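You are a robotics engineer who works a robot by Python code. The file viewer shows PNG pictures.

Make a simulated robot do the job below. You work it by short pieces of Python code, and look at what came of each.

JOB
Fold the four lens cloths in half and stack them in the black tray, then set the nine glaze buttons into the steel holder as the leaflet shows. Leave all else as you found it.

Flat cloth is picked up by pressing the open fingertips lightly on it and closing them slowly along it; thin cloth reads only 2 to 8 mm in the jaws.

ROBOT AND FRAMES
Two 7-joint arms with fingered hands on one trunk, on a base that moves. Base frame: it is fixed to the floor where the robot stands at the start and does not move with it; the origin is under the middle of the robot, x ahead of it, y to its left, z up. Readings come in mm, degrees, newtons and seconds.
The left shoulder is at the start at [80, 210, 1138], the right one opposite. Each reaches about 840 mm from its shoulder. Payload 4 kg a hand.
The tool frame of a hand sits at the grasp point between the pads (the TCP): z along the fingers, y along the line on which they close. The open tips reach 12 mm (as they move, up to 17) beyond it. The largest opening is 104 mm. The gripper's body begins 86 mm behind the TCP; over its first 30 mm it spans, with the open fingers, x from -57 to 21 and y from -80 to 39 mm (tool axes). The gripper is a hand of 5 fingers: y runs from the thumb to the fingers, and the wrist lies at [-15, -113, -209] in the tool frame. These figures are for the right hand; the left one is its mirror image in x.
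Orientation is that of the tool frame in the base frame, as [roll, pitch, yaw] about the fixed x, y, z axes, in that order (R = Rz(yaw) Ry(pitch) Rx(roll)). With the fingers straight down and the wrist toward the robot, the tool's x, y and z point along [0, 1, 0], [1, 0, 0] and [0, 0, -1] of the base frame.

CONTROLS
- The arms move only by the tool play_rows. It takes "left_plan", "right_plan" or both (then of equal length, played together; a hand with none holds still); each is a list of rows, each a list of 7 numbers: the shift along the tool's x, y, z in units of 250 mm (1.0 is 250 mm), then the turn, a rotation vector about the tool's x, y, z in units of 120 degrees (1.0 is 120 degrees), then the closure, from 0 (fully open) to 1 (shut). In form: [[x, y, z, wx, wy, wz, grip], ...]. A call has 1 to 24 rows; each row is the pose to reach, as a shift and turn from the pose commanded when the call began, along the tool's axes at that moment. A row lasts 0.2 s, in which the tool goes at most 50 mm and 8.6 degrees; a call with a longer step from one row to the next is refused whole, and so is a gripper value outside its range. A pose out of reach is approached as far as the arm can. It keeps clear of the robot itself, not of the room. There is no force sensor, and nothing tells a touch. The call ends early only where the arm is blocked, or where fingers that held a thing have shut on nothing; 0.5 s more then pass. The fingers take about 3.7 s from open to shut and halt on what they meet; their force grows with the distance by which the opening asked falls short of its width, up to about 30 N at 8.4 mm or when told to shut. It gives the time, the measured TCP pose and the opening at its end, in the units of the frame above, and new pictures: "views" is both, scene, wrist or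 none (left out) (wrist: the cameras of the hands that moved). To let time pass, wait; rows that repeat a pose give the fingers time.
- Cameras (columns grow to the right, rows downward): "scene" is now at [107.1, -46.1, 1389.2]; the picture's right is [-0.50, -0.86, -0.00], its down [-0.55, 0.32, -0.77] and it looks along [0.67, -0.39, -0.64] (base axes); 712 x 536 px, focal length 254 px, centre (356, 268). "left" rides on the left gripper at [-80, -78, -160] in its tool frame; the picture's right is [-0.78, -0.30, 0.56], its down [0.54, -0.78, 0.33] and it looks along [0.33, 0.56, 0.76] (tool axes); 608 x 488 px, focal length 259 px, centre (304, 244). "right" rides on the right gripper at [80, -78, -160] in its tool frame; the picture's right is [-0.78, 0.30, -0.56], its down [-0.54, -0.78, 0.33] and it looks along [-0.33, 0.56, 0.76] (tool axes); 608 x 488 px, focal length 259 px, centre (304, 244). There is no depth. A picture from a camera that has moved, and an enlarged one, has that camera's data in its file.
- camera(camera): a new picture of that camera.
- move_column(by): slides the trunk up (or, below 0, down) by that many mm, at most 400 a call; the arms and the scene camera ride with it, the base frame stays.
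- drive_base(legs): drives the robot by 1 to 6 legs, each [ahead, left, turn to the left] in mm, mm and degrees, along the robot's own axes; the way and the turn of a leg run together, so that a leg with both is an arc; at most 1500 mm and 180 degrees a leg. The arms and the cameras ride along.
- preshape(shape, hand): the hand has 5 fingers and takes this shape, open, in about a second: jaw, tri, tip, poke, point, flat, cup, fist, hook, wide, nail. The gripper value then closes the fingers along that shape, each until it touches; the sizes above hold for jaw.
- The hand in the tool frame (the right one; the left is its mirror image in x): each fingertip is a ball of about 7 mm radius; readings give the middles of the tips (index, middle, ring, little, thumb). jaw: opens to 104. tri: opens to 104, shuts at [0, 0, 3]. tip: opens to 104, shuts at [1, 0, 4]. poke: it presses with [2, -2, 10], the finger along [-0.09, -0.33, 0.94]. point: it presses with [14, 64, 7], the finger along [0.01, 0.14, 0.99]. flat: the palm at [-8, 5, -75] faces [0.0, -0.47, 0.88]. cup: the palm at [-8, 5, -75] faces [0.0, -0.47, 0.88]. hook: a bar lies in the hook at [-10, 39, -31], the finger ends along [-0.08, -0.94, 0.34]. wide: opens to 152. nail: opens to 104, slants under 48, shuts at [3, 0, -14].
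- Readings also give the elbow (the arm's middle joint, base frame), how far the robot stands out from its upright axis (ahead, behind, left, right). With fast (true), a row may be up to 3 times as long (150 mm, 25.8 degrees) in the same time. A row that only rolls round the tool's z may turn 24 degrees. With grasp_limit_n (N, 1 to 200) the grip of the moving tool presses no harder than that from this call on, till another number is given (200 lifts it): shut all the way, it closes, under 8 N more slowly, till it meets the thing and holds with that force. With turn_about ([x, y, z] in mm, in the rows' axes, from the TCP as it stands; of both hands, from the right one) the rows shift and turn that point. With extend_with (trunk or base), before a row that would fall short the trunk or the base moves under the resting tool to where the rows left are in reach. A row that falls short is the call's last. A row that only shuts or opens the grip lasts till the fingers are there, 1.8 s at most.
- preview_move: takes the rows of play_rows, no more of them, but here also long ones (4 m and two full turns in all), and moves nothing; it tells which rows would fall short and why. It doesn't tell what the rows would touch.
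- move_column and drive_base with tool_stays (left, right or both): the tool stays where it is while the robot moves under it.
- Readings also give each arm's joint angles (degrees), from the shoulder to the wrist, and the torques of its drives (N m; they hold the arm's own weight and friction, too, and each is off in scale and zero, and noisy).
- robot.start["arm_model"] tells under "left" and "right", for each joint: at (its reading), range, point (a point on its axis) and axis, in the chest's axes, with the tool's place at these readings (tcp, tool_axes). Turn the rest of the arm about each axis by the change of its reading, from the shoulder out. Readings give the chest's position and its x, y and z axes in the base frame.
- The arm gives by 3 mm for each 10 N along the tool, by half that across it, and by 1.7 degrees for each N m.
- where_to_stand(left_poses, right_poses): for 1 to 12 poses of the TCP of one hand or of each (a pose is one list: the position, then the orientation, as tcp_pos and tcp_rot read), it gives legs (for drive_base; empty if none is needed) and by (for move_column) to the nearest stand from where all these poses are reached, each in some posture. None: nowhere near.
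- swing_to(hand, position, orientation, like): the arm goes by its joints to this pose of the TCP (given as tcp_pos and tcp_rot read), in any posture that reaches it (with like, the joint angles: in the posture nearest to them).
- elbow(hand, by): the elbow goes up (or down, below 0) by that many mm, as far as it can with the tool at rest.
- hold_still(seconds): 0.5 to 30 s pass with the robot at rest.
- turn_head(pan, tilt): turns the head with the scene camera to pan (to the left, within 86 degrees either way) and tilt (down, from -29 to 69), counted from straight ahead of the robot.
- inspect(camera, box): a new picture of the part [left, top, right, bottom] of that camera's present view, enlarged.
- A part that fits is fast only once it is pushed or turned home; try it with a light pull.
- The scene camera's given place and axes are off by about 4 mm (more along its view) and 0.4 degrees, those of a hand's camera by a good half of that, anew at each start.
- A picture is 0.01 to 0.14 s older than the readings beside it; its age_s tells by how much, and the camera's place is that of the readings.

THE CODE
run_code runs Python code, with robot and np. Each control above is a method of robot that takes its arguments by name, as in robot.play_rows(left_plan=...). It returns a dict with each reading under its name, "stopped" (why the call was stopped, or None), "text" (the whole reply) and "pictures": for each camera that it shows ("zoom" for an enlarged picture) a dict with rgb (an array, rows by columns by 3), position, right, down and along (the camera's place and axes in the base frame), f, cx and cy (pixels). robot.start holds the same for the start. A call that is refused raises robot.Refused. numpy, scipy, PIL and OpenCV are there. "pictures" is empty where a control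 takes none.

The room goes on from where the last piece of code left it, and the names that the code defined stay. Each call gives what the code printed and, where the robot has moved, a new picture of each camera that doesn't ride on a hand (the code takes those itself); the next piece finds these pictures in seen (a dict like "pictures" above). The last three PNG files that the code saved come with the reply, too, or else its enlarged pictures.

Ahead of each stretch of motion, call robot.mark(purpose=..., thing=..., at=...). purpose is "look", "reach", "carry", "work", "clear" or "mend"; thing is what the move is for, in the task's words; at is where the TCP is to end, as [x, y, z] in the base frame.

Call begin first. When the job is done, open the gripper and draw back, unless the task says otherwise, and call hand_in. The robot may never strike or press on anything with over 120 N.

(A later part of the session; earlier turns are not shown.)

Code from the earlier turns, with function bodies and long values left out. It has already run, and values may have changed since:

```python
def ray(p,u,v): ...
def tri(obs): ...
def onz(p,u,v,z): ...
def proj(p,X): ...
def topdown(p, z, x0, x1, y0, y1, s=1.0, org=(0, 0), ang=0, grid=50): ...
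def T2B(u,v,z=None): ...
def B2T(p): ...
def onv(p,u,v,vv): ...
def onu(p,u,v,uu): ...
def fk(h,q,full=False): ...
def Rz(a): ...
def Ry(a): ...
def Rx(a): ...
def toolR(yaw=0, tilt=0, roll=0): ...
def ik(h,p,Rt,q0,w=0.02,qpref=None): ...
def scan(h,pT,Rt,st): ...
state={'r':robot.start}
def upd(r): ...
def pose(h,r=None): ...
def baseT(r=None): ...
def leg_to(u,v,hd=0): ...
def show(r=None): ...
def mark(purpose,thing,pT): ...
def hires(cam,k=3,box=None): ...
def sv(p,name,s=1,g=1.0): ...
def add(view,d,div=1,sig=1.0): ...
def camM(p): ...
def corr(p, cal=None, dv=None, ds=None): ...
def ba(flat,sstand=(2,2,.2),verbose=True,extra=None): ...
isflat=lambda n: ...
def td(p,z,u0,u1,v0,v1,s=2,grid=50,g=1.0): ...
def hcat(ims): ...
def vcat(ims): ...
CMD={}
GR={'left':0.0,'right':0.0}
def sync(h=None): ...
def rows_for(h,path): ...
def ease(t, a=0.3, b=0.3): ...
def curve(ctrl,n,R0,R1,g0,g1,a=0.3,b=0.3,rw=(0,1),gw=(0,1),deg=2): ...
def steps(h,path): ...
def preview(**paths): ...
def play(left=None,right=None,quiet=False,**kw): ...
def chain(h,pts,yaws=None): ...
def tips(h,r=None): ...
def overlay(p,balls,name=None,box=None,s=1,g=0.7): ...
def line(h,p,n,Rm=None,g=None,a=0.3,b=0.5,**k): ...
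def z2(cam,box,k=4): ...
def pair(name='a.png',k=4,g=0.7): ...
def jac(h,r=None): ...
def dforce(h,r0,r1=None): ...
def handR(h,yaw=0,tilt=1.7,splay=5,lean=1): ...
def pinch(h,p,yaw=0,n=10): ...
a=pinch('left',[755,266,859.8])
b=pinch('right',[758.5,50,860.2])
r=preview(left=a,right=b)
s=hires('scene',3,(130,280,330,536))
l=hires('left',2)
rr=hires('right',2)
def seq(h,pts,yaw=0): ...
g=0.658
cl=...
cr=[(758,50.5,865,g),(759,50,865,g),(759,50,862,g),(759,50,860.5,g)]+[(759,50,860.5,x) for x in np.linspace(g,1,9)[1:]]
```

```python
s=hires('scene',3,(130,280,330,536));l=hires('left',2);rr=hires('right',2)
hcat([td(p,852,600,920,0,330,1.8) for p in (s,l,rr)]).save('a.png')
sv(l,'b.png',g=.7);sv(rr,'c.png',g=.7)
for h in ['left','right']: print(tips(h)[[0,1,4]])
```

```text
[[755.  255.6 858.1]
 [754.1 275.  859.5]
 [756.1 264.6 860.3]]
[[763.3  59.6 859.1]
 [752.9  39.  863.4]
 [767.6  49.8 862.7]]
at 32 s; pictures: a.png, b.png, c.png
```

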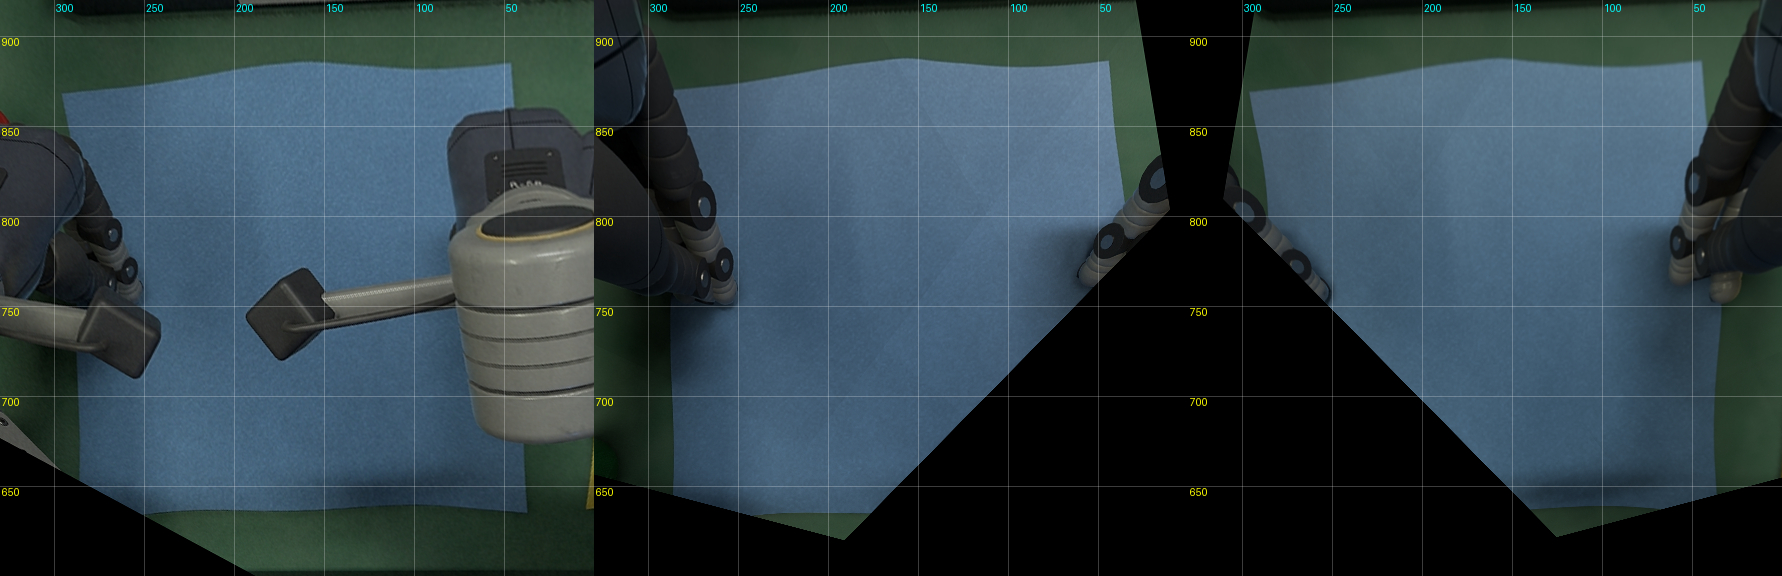

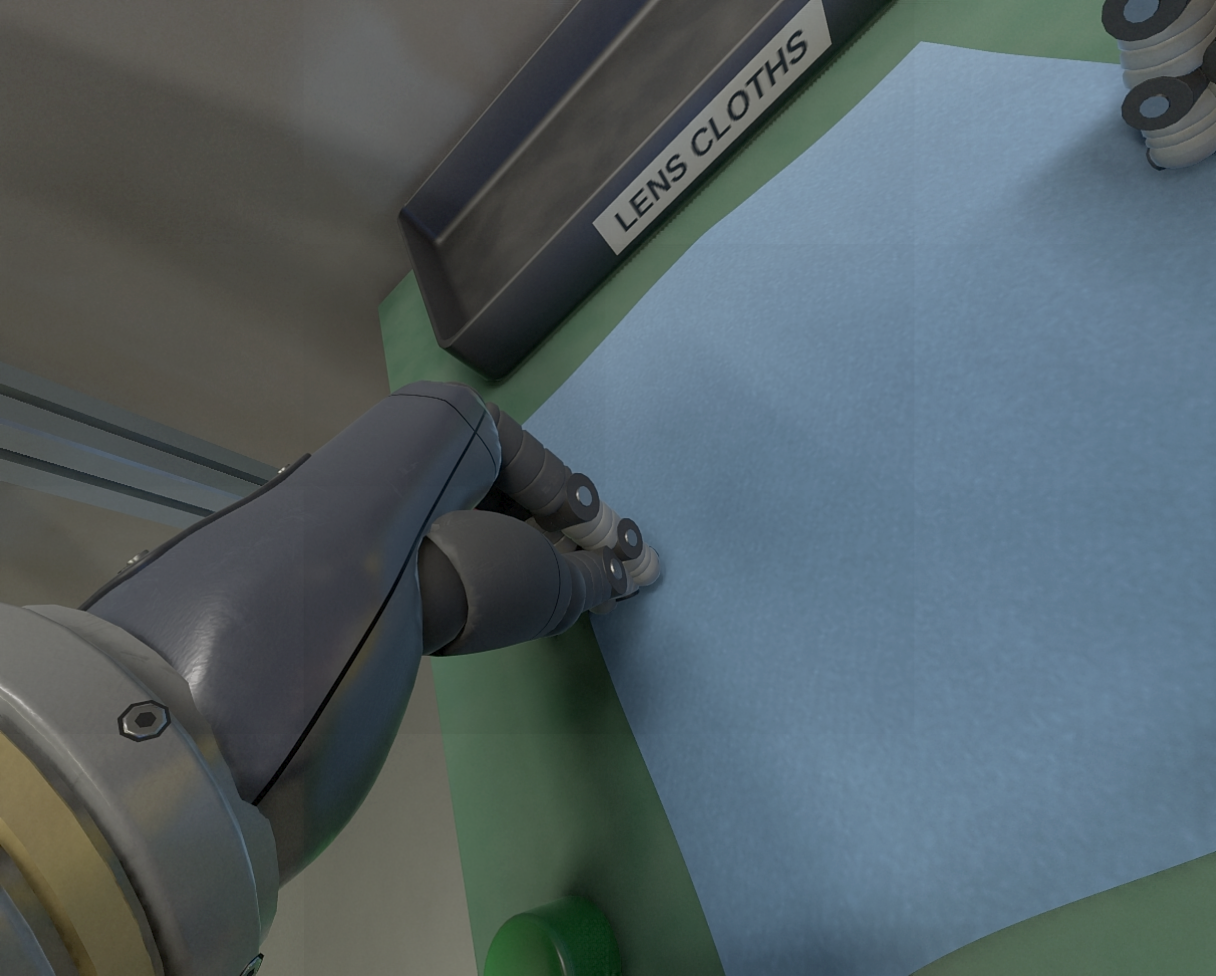

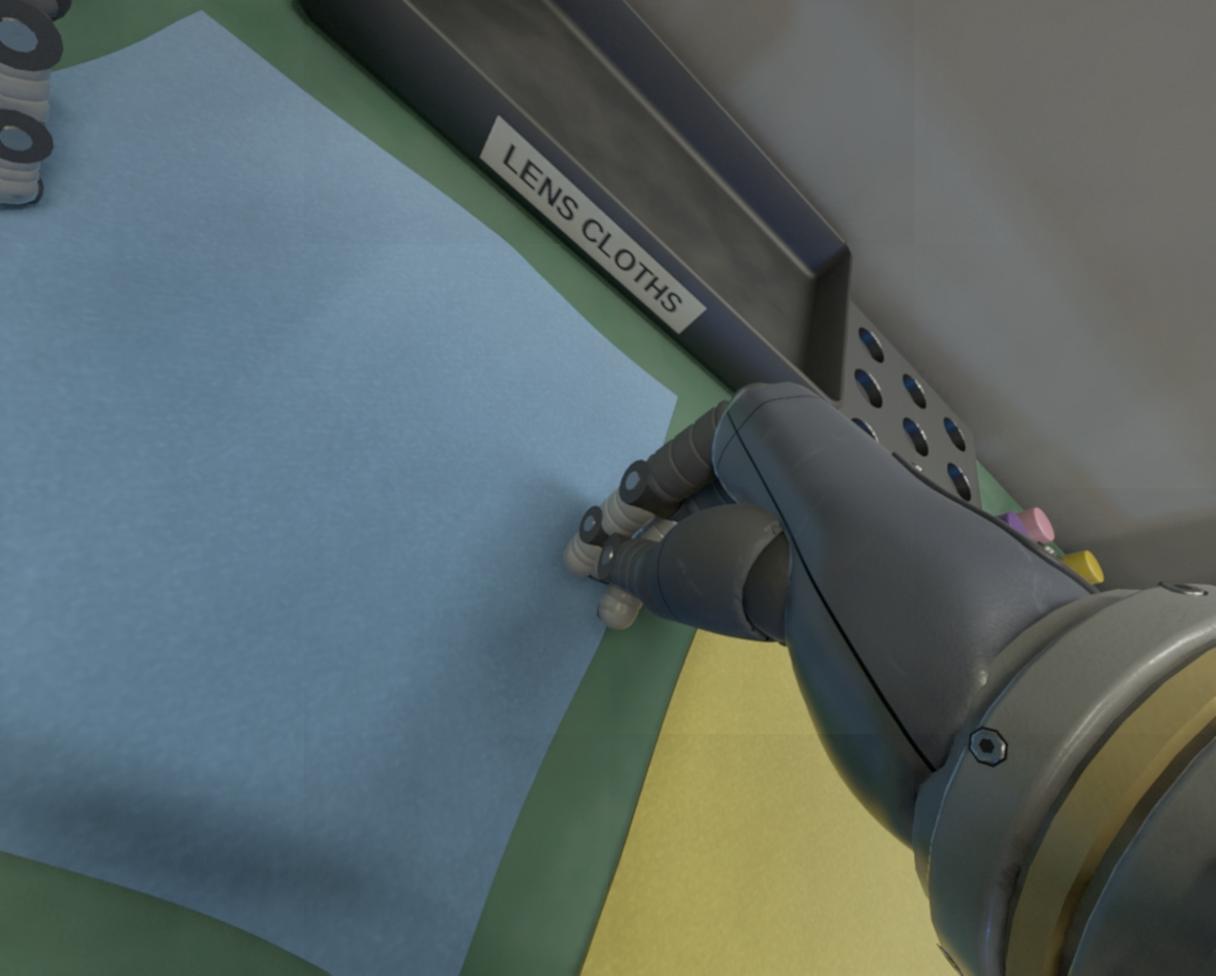

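```python
def handR(h,yaw=0,tilt=1.3,splay=5,lean=1):
    s=1 if h=='left' else -1
    return toolR(yaw-s*splay,tilt,-s*lean)
GR['left']=GR['right']=1.0
mark('mend','blue lens cloth',(750,263,885))
play(left=line('left',[750,263,885],3,handR('left',1.5),0.85,gw=(.4,1)),right=line('right',[759,55,885],3,handR('right',1.5),0.85,gw=(.4,1)),quiet=True)
upd(robot.preshape(shape='jaw',hand='left'));upd(robot.preshape(shape='jaw',hand='right'));GR['left']=GR['right']=0.0;show()
s=hires('scene',3,(130,280,330,536));l=hires('left',2);rr=hires('right',2)
hcat([td(p,852,600,920,0,350,1.8) for p in (s,l,rr)]).save('a.png')
```

```text
t 35.2 stopped None base [342.1  52.5   2.4] chest z 1236.8
left [750.2 263.3 884.7] rot [-1.  -1.4 -3.4] gap 97.2 elbow [ 436.2   77.8 1003. ] q [-79.8, 37.5, 108.0, 120.8, -7.6, -78.5, -47.3]
    tips [[-6.6, 59.6, 3.2], [10.8, 58.6, 4.2], [28.5, 59.1, 0.7], [41.8, 54.9, -18.0], [0.0, -59.5, 1.0]] tq [0.25, 6.47, -2.63, 7.06, 0.87, 0.64, 0.09]
right [759.2  55.4 884.5] rot [ 1.1 -1.2  6.5] gap 102.1 elbow [ 670.4 -275.6 1101. ] q [24.8, 62.1, -105.8, 109.8, 20.0, -83.6, 89.6]
    tips [[6.0, 56.6, 2.9], [-11.3, 56.4, 5.4], [-27.7, 55.0, 0.6], [-42.8, 46.8, -13.8], [0.1, -58.5, 1.5]] tq [0.4, 7.85, 3.09, 3.35, -0.82, -0.02, -0.17]
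at 38 s; pictures: scene, a.png
```

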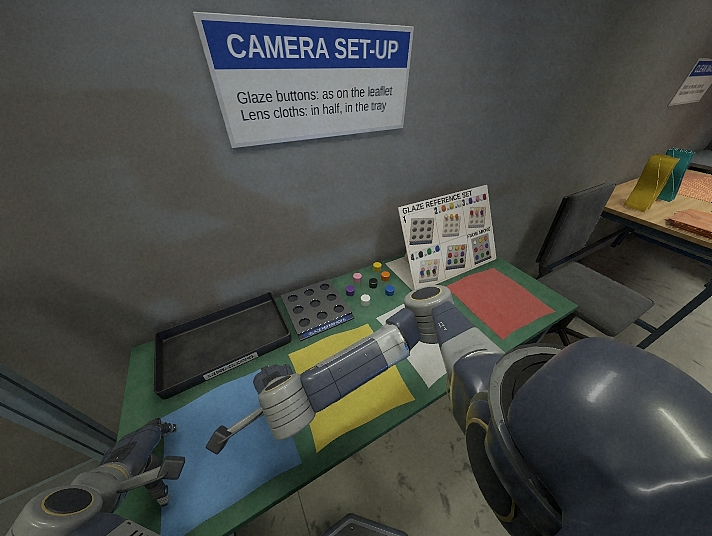

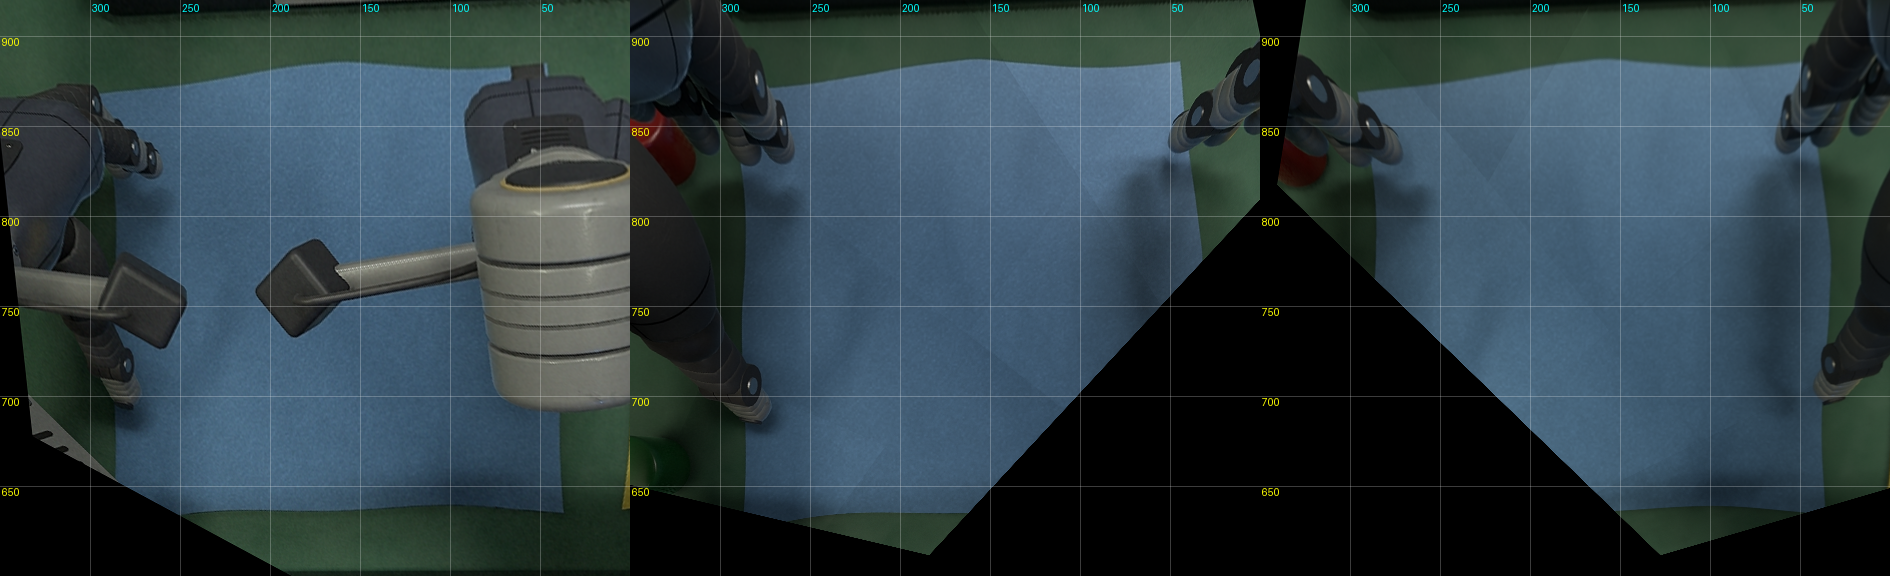

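```python
sync()
mark('work','blue lens cloth',(751,263,860))
PL=np.array([751,263,859.5]);PR=np.array([760,56,860.])
r0=state['r']
play(left=line('left',PL,5,handR('left',1.5),b=.8),right=line('right',PR,5,handR('right',1.5),b=.8))
for h in ['left','right']: print(h,'force on tool',dforce(h,r0),tips(h)[[0,1,4]].ravel())
def closing(h,p,g1,n):
    g0=GR[h];Rm=CMD[h][1]
    return [(np.array(p,float)+[0,0,-0.02*(i+1)],Rm,g0+(g1-g0)*(i+1)/n) for i in range(n)]
play(left=closing('left',PL,0.5,11),right=closing('right',PR,0.5,11))
for h in ['left','right']: print(h,'force on tool',dforce(h,r0),tips(h)[[0,1,4]].ravel())
def three(z=852,box=(600,920,0,350),sb=(130,280,330,536),s=1.8):
    global cs,cl_,cr_
    cs=hires('scene',3,sb);cl_=hires('left',2);cr_=hires('right',2)
    hcat([td(p,z,*box,s) for p in (cs,cl_,cr_)]).save('a.png')
    hcat([overlay(cl_,[],box=(300,0,1216,976)),overlay(cr_,[],box=(0,0,916,976))]).save('b.png')
three()
```

```text
t 39.3 stopped None base [342.1  52.5   2.4] chest z 1237.4
left [750.6 262.9 861.2] rot [-0.9 -1.4 -3.4] gap 97.2 elbow [ 427.6   77.6 1003. ] q [-82.6, 37.1, 112.9, 117.6, -5.2, -73.7, -48.7]
    tips [[-6.6, 59.6, 3.2], [10.8, 58.6, 4.2], [28.5, 59.1, 0.7], [41.8, 54.9, -18.0], [1.5, -60.0, 1.4]] tq [0.51, 5.25, -2.09, 5.49, 0.36, 0.23, 0.08]
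right [760.   55.6 861.3] rot [ 1.1 -1.2  6.5] gap 98.0 elbow [ 666.5 -274.  1094. ] q [25.1, 60.3, -108.8, 106.9, 17.2, -80.4, 90.9]
    tips [[6.0, 56.6, 2.9], [-11.1, 58.9, 3.6], [-28.0, 58.9, -0.2], [-43.3, 54.4, -17.0], [-0.6, -59.8, 1.1]] tq [-0.04, 6.5, 2.39, 2.93, -0.3, 0.06, -0.13]
left err [-0.4 -0.1  1.7] [ 0.1 -0.1  0.1]
right err [ 0.  -0.4  1.3] [ 0.  0. -0.]
left force on tool [-1.5 -1.   5.6] [809.8 252.7 859.6 809.8 270.1 858.3 690.8 267.9 858.3]
right force on tool [ 0.2 -1.4  3.9] [815.6  68.  859.8 819.9  51.2 858.8 700.7  48.2 858.8]
t 46.4 stopped None base [342.2  52.6   2.4] chest z 1237.3
left [752.4 262.7 861.7] rot [-1.  -1.8 -3.5] gap 30.1 elbow [ 427.6   77.6 1003. ] q [-82.8, 37.1, 113.0, 117.7, -4.8, -73.4, -48.9]
    tips [[-6.4, 20.6, 3.8], [10.9, 23.7, 3.9], [27.2, 15.1, 0.5], [44.0, 17.3, -12.1], [0.4, -18.2, 2.6]] tq [0.41, 5.64, -1.05, 5.37, -0.5, -0.31, 0.05]
right [762.8  55.9 863.3] rot [ 1.2 -1.2  6.4] gap 51.8 elbow [ 666.9 -274.9 1095. ] q [25.1, 60.5, -108.4, 107.0, 17.5, -80.5, 90.8]
    tips [[6.3, 32.8, 4.1], [-11.0, 33.1, 4.6], [-27.2, 33.8, 1.6], [-43.0, 35.3, -12.1], [-0.1, -32.7, 3.3]] tq [-0.67, 5.03, 0.32, 3.07, 0.73, -0.2, -0.32]
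left err [ 1.4 -0.3  2.4] [ 0.1 -0.5  0. ]
right err [ 2.8 -0.1  3.5] [ 0.1  0.  -0.1]
left force on tool [ 3.1 -0.4  5.7] [772.7 255.  858.6 776.8 272.1 858.4 734.3 264.2 858.5]
right force on tool [ 3.4 -0.3  7.4] [794.8  65.9 860.1 797.   48.7 859.2 730.4  52.2 859.3]
at 47 s; pictures: scene, a.png, b.png
```

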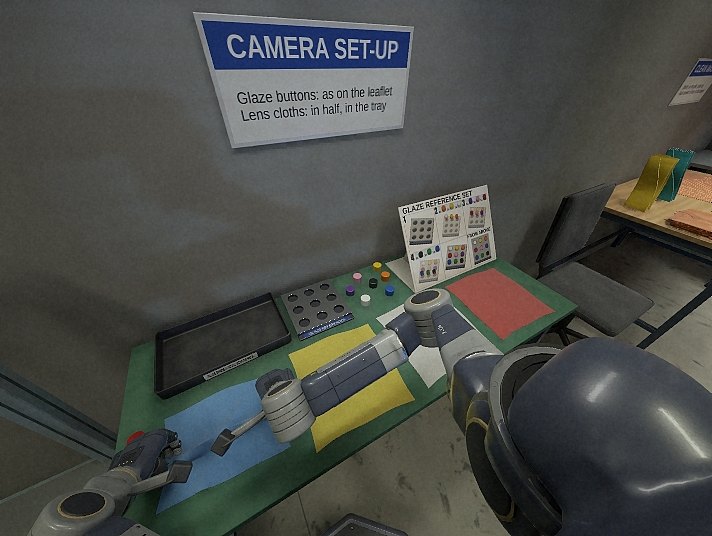

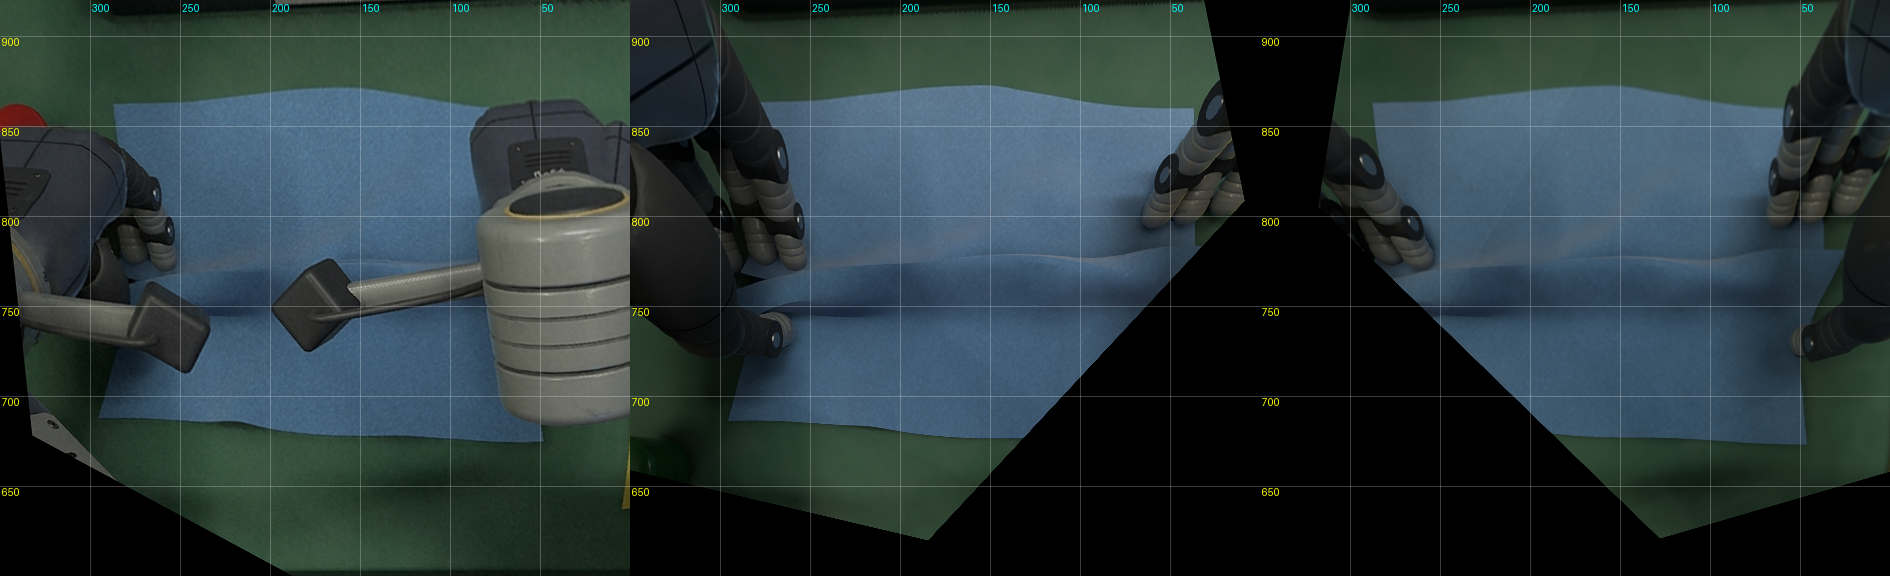

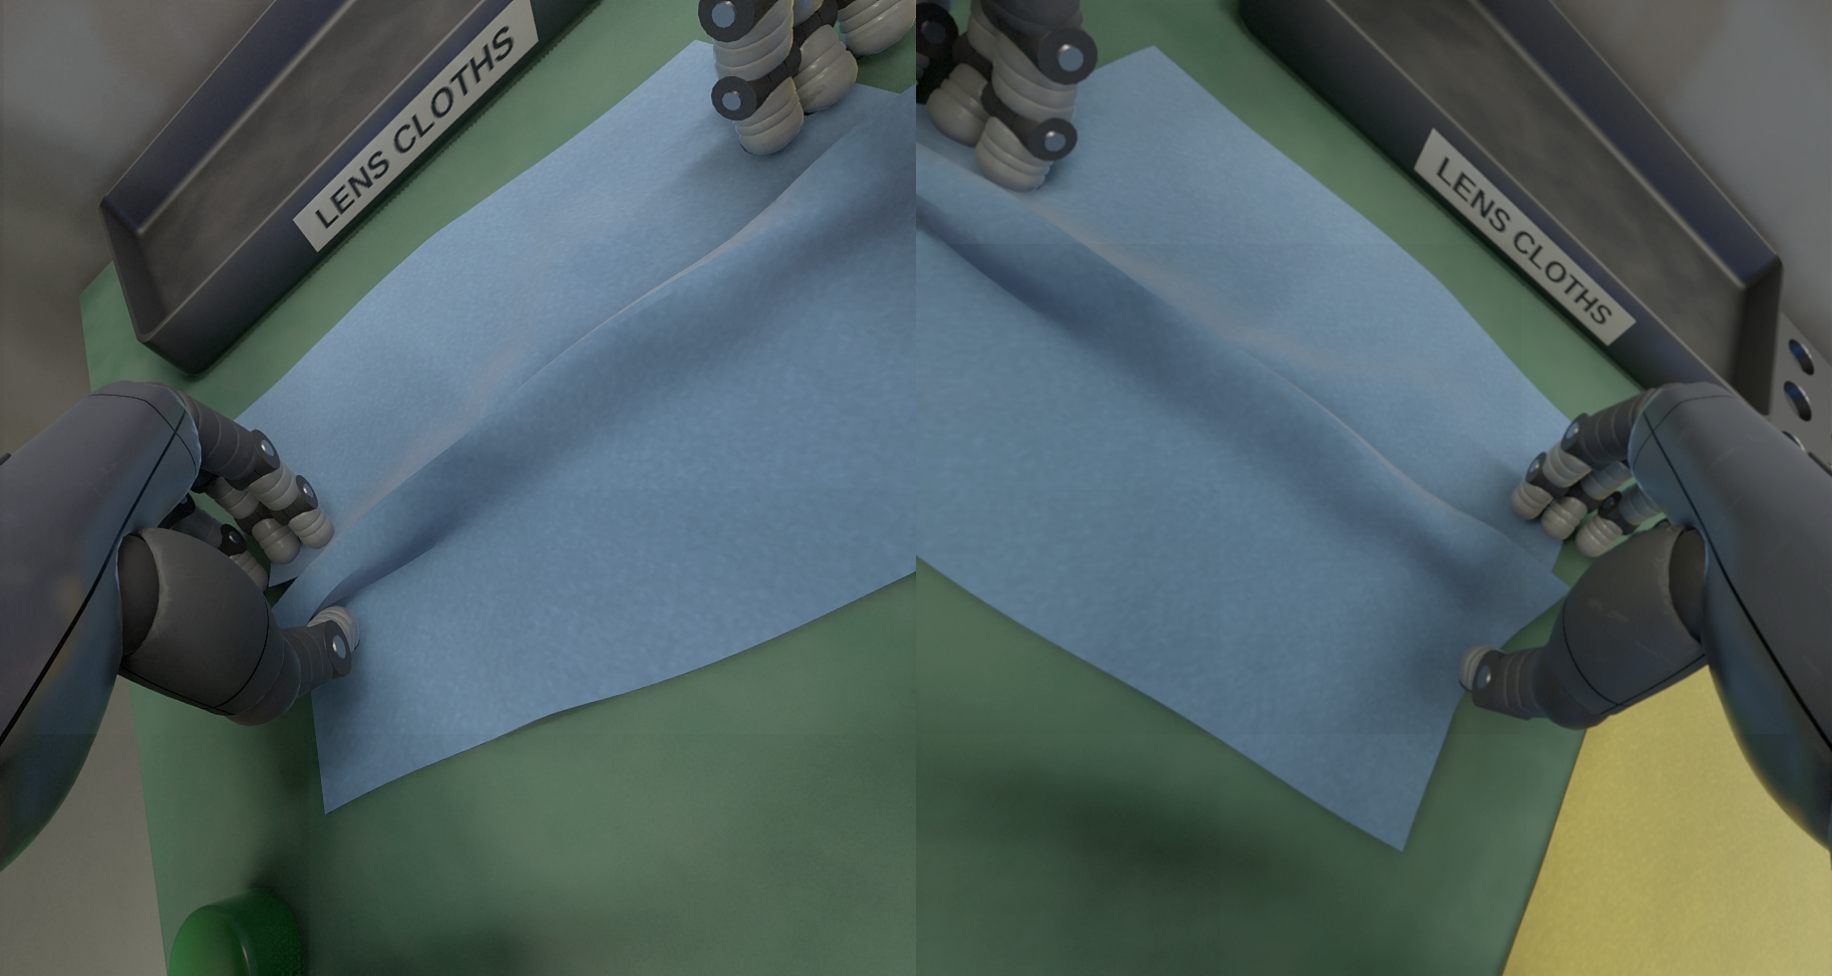

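```python
mark('mend','blue lens cloth',(773,263,860))
Rl=CMD['left'][1]
pth=[(np.array(p,float),Rl,0.5) for p in [(752,263,865),(756,263,868),(764,263,868),(771,263,867.5),(773,263,864),(773,263,861),(773,263,859.8)]]
play(left=pth)
for h in ['left','right']: print(h,'force on tool',dforce(h,r0),tips(h)[[0,1,4]].ravel())
three()
```

```text
t 48.7 stopped None base [342.2  52.6   2.4] chest z 1237.3
left [772.7 262.4 863. ] rot [-1.  -1.1 -3.4] gap 50.9 elbow [444.9  85.6 999. ] q [-76.5, 36.2, 105.2, 113.9, -7.7, -74.2, -46.2]
    tips [[-6.3, 32.8, 3.8], [10.3, 32.2, 4.6], [26.7, 34.5, 0.6], [42.6, 34.3, -11.4], [-0.2, -35.1, 3.0]] tq [0.4, 6.53, -1.68, 4.09, 0.1, 0.18, 0.05]
right [761.9  55.9 862.9] rot [ 1.2 -1.1  6.4] gap 49.4 elbow [ 666.9 -274.9 1095. ] q [25.1, 60.5, -108.5, 106.9, 17.6, -80.4, 90.7]
    tips [[6.3, 32.8, 4.1], [-11.0, 33.1, 4.6], [-27.2, 33.8, 1.6], [-43.0, 36.3, -12.0], [0.1, -30.6, 2.9]] tq [-0.58, 5.29, 0.36, 3.1, 0.29, -0.04, -0.2]
left err [-0.3 -0.6  3.2] [0.  0.2 0.1]
left force on tool [-2.5  0.8  8.9] [805.2 254.1 859.9 805.6 270.7 858.8 737.7 264.2 859.3]
right force on tool [ 2.8 -0.6  7.1] [793.9  65.9 859.6 796.1  48.7 858.8 731.6  52.6 859.4]
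at 49 s; pictures: scene, a.png, b.png
```

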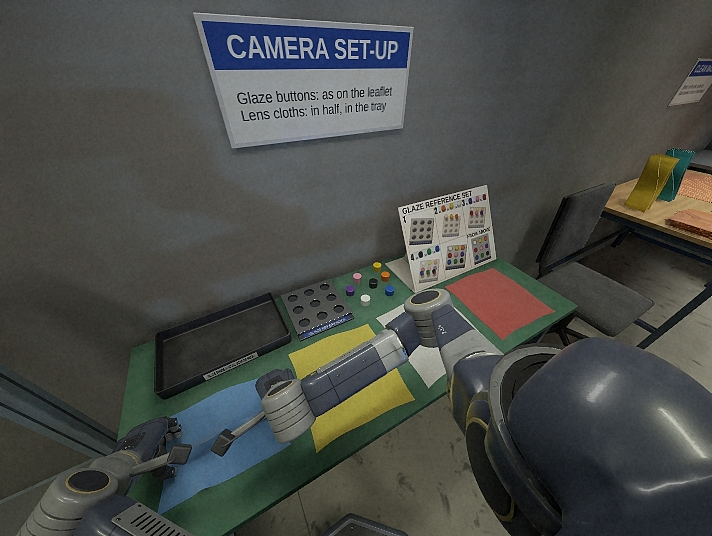

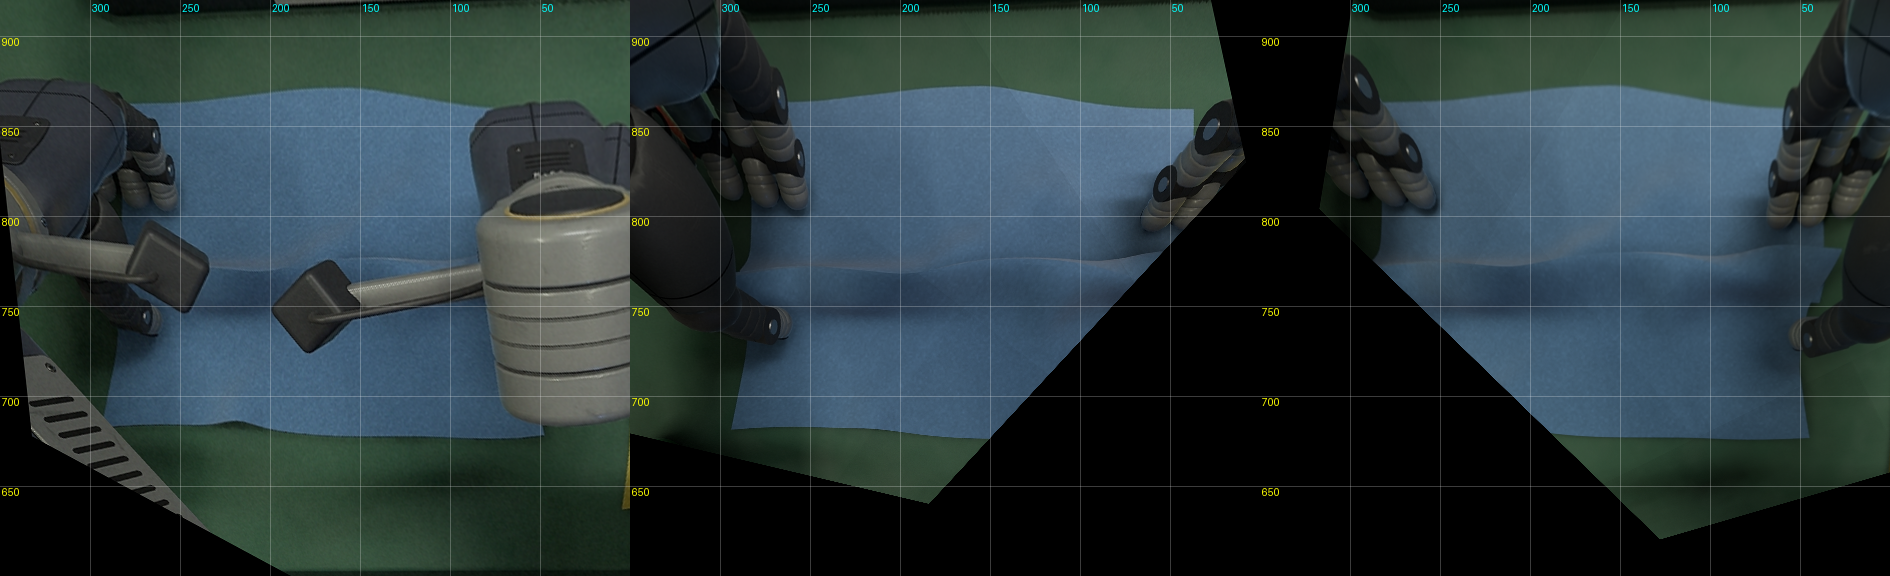

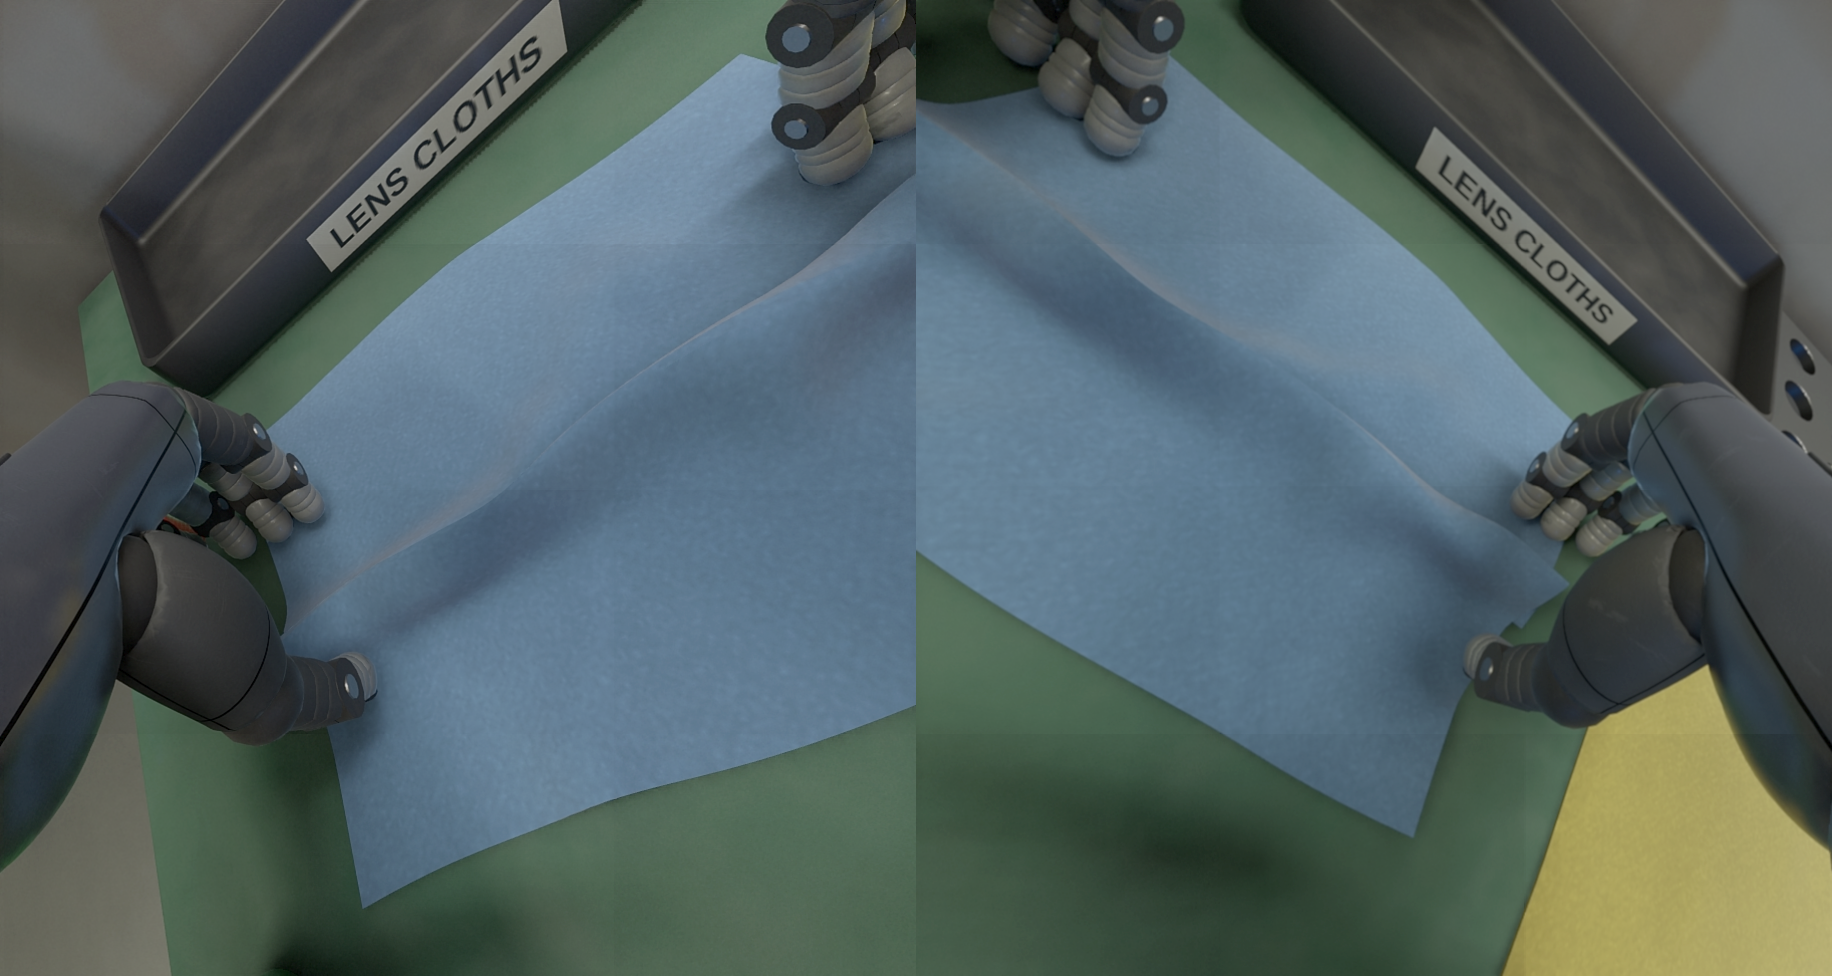

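```python
mark('work','blue lens cloth',(773,263,860))
def hold(h,g,n=1): return [(CMD[h][0],CMD[h][1],g)]*n
play(left=hold('left',1,2),right=hold('right',1,2))
for h in ['left','right']: print(h,'force on tool',dforce(h,r0),tips(h)[[0,1,4]].ravel())
three()
```

```text
t 51.8 stopped None base [342.1  52.6   2.4] chest z 1237.3
left [771.3 262.9 862.1] rot [-0.9 -1.4 -3.4] gap 0.0 elbow [444.   85.2 998. ] q [-76.9, 36.2, 105.8, 113.9, -7.2, -73.8, -46.5]
    tips [[-5.1, -0.7, 2.6], [12.1, -3.1, 1.6], [27.2, -0.6, 0.0], [42.3, 2.4, -12.2], [-0.6, -15.9, 2.5]] tq [0.22, 6.33, -2.46, 4.42, 0.76, 0.49, 0.1]
right [759.5  55.5 862.9] rot [ 1.1 -1.3  6.6] gap 0.0 elbow [ 666.9 -274.9 1095. ] q [25.1, 60.4, -108.7, 107.0, 17.4, -80.5, 90.8]
    tips [[5.7, -1.1, 3.0], [-9.4, -0.4, 4.3], [-28.2, 0.2, -0.3], [-42.2, 2.2, -12.6], [0.4, -14.6, 1.7]] tq [-0.19, 6.61, 1.53, 2.53, -0.16, 0.02, -0.13]
left err [-1.7 -0.1  2.3] [ 0.1 -0.1  0.1]
right err [-0.5 -0.5  3.1] [ 0.  -0.1  0.1]
left force on tool [-4.7  0.7  7.8] [770.4 257.8 859.6 769.  275.2 860.2 755.5 263.2 859.2]
right force on tool [-0.  -1.1  5.8] [757.8  61.1 860.  760.3  46.2 858.4 745.   54.2 860.9]
at 52 s; pictures: scene, a.png, b.png
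```

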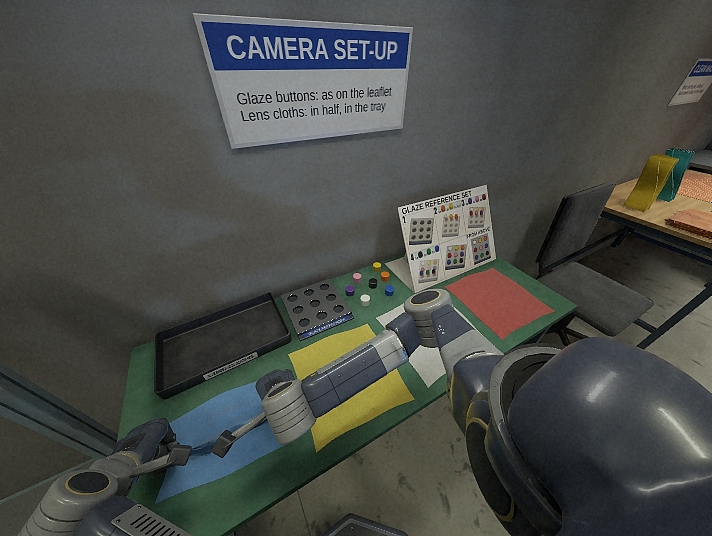

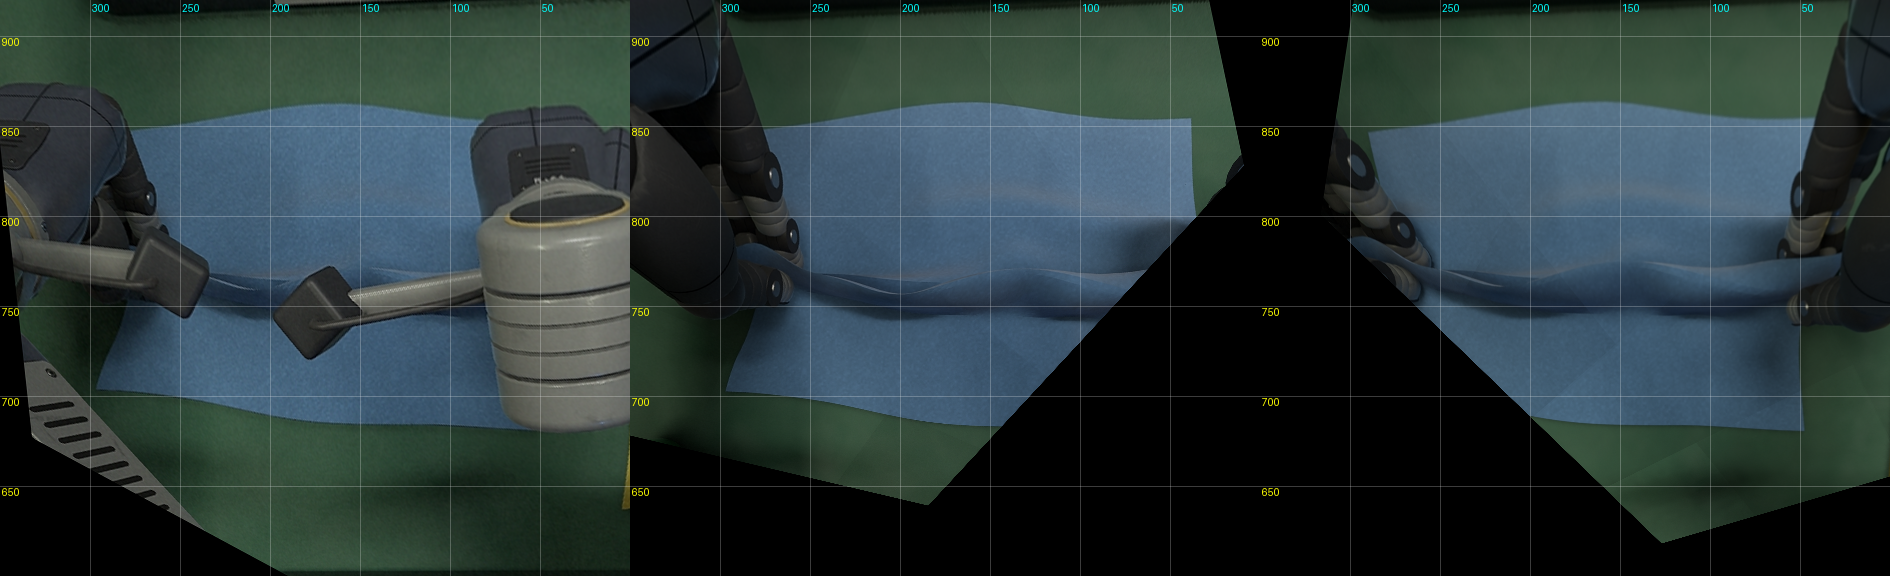

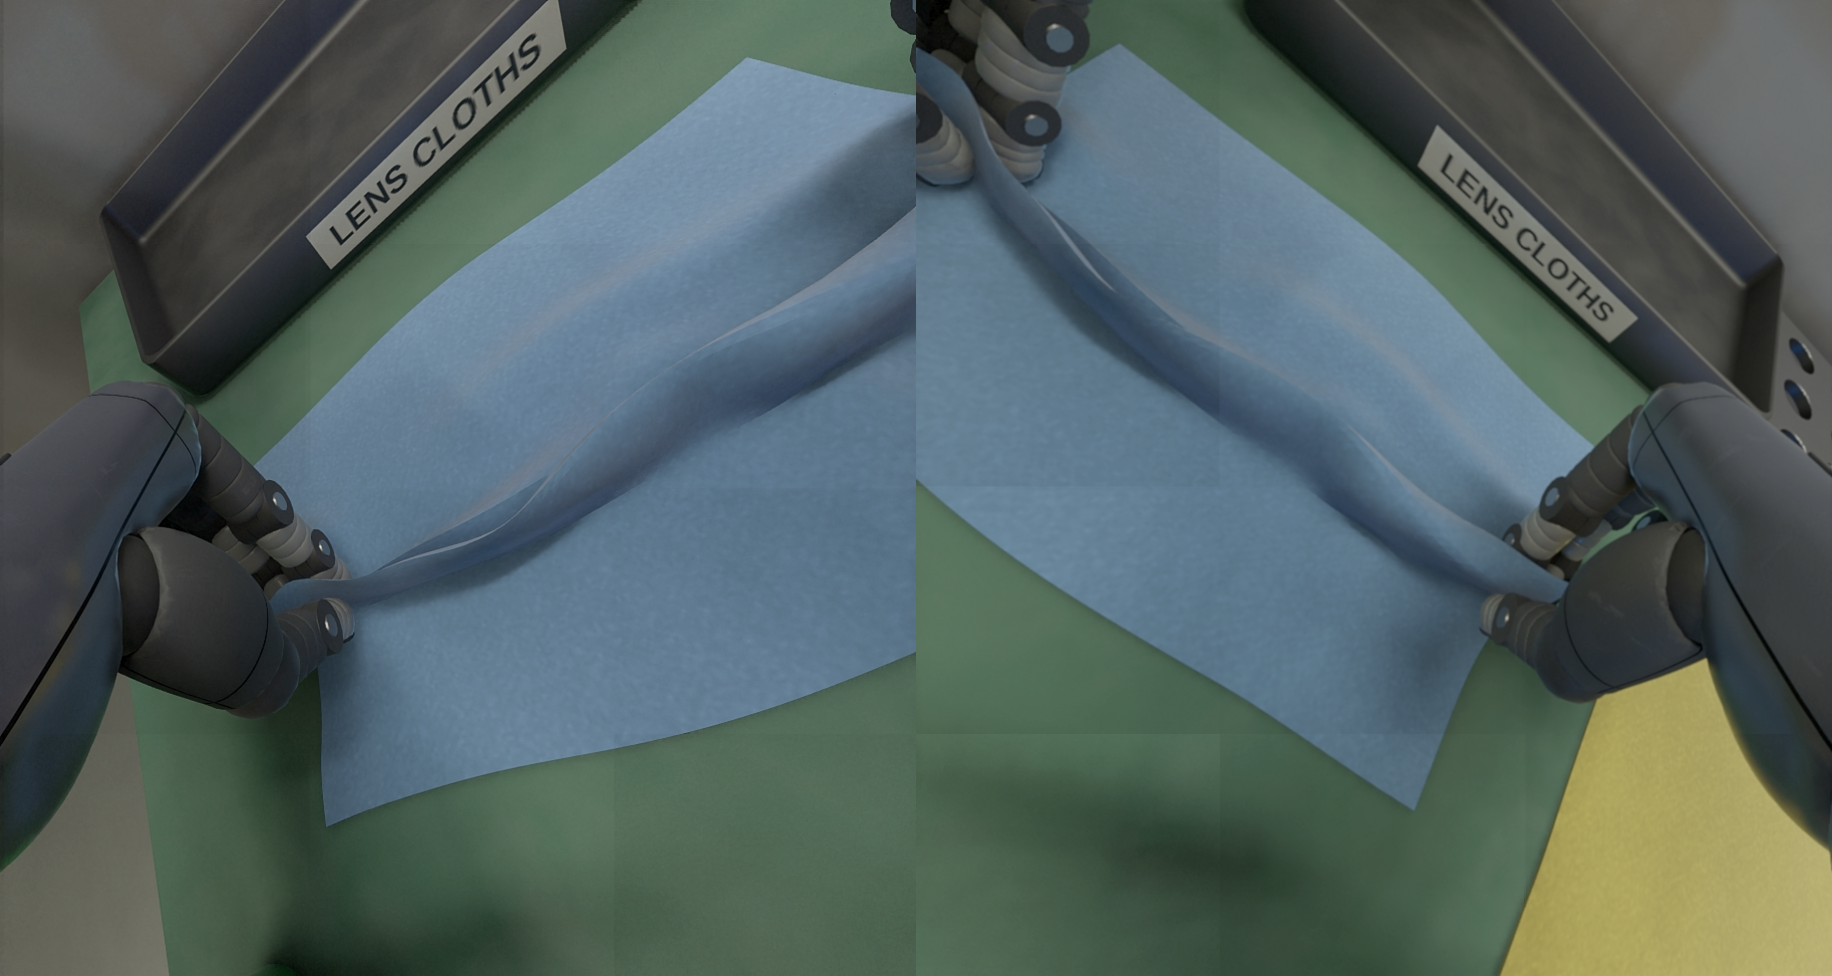

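```python
mark('mend','blue lens cloth',(752,263,860))
def letout(h,du,g1):
    p,Rm=CMD[h]
    out=[(p+[-4,0,0],Rm,0.93),(p+[-8,0,0],Rm,0.93)]
    for f in [.25,.5,.75,1]: out.append((p+[-8+(du+8)*f,0,0],Rm,0.93+(g1-0.93)*min(1,f+.15)))
    return out
play(left=letout('left',-21,0.78),right=letout('right',-22,0.72))
for h in ['left','right']: print(h,'force on tool',dforce(h,r0),tips(h)[[0,1,4]].ravel())
three()
```

```text
t 53.5 stopped None base [342.1  52.5   2.4] chest z 1237.3
left [751.2 262.9 862. ] rot [-0.9 -1.4 -3.4] gap 26.8 elbow [ 427.8   79.8 1001. ] q [-82.5, 36.7, 112.4, 117.5, -5.3, -73.9, -48.1]
    tips [[-5.4, 14.2, 3.2], [10.5, 21.8, 3.2], [26.9, 16.4, 0.5], [43.7, 17.7, -11.9], [-0.6, -18.5, 1.6]] tq [-0.12, 5.88, -2.26, 5.67, 0.82, 0.62, 0.04]
right [737.   55.4 862.4] rot [ 1.1 -1.1  6.5] gap 30.3 elbow [ 663.  -273.2 1087. ] q [25.2, 58.6, -110.4, 110.2, 15.1, -83.7, 92.8]
    tips [[6.7, 18.1, 3.1], [-11.6, 25.2, 4.0], [-27.9, 20.5, -0.1], [-43.2, 21.7, -11.6], [-0.3, -17.0, 1.7]] tq [0.42, 6.51, 2.1, 2.35, -0.68, -0.01, -0.09]
left err [-0.8 -0.1  2.2] [ 0.1 -0.1  0.1]
right err [-1.  -0.6  2.6] [-0.   0.1 -0. ]
left force on tool [-2.   0.   4.5] [765.2 256.6 859.2 773.7 272.  859.2 732.8 263.4 860. ]
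right force on tool [-0.8 -1.1  5.5] [754.3  64.2 859.8 763.5  46.8 858.7 720.2  53.3 860.3]
at 55 s; pictures: scene, a.png, b.png
```

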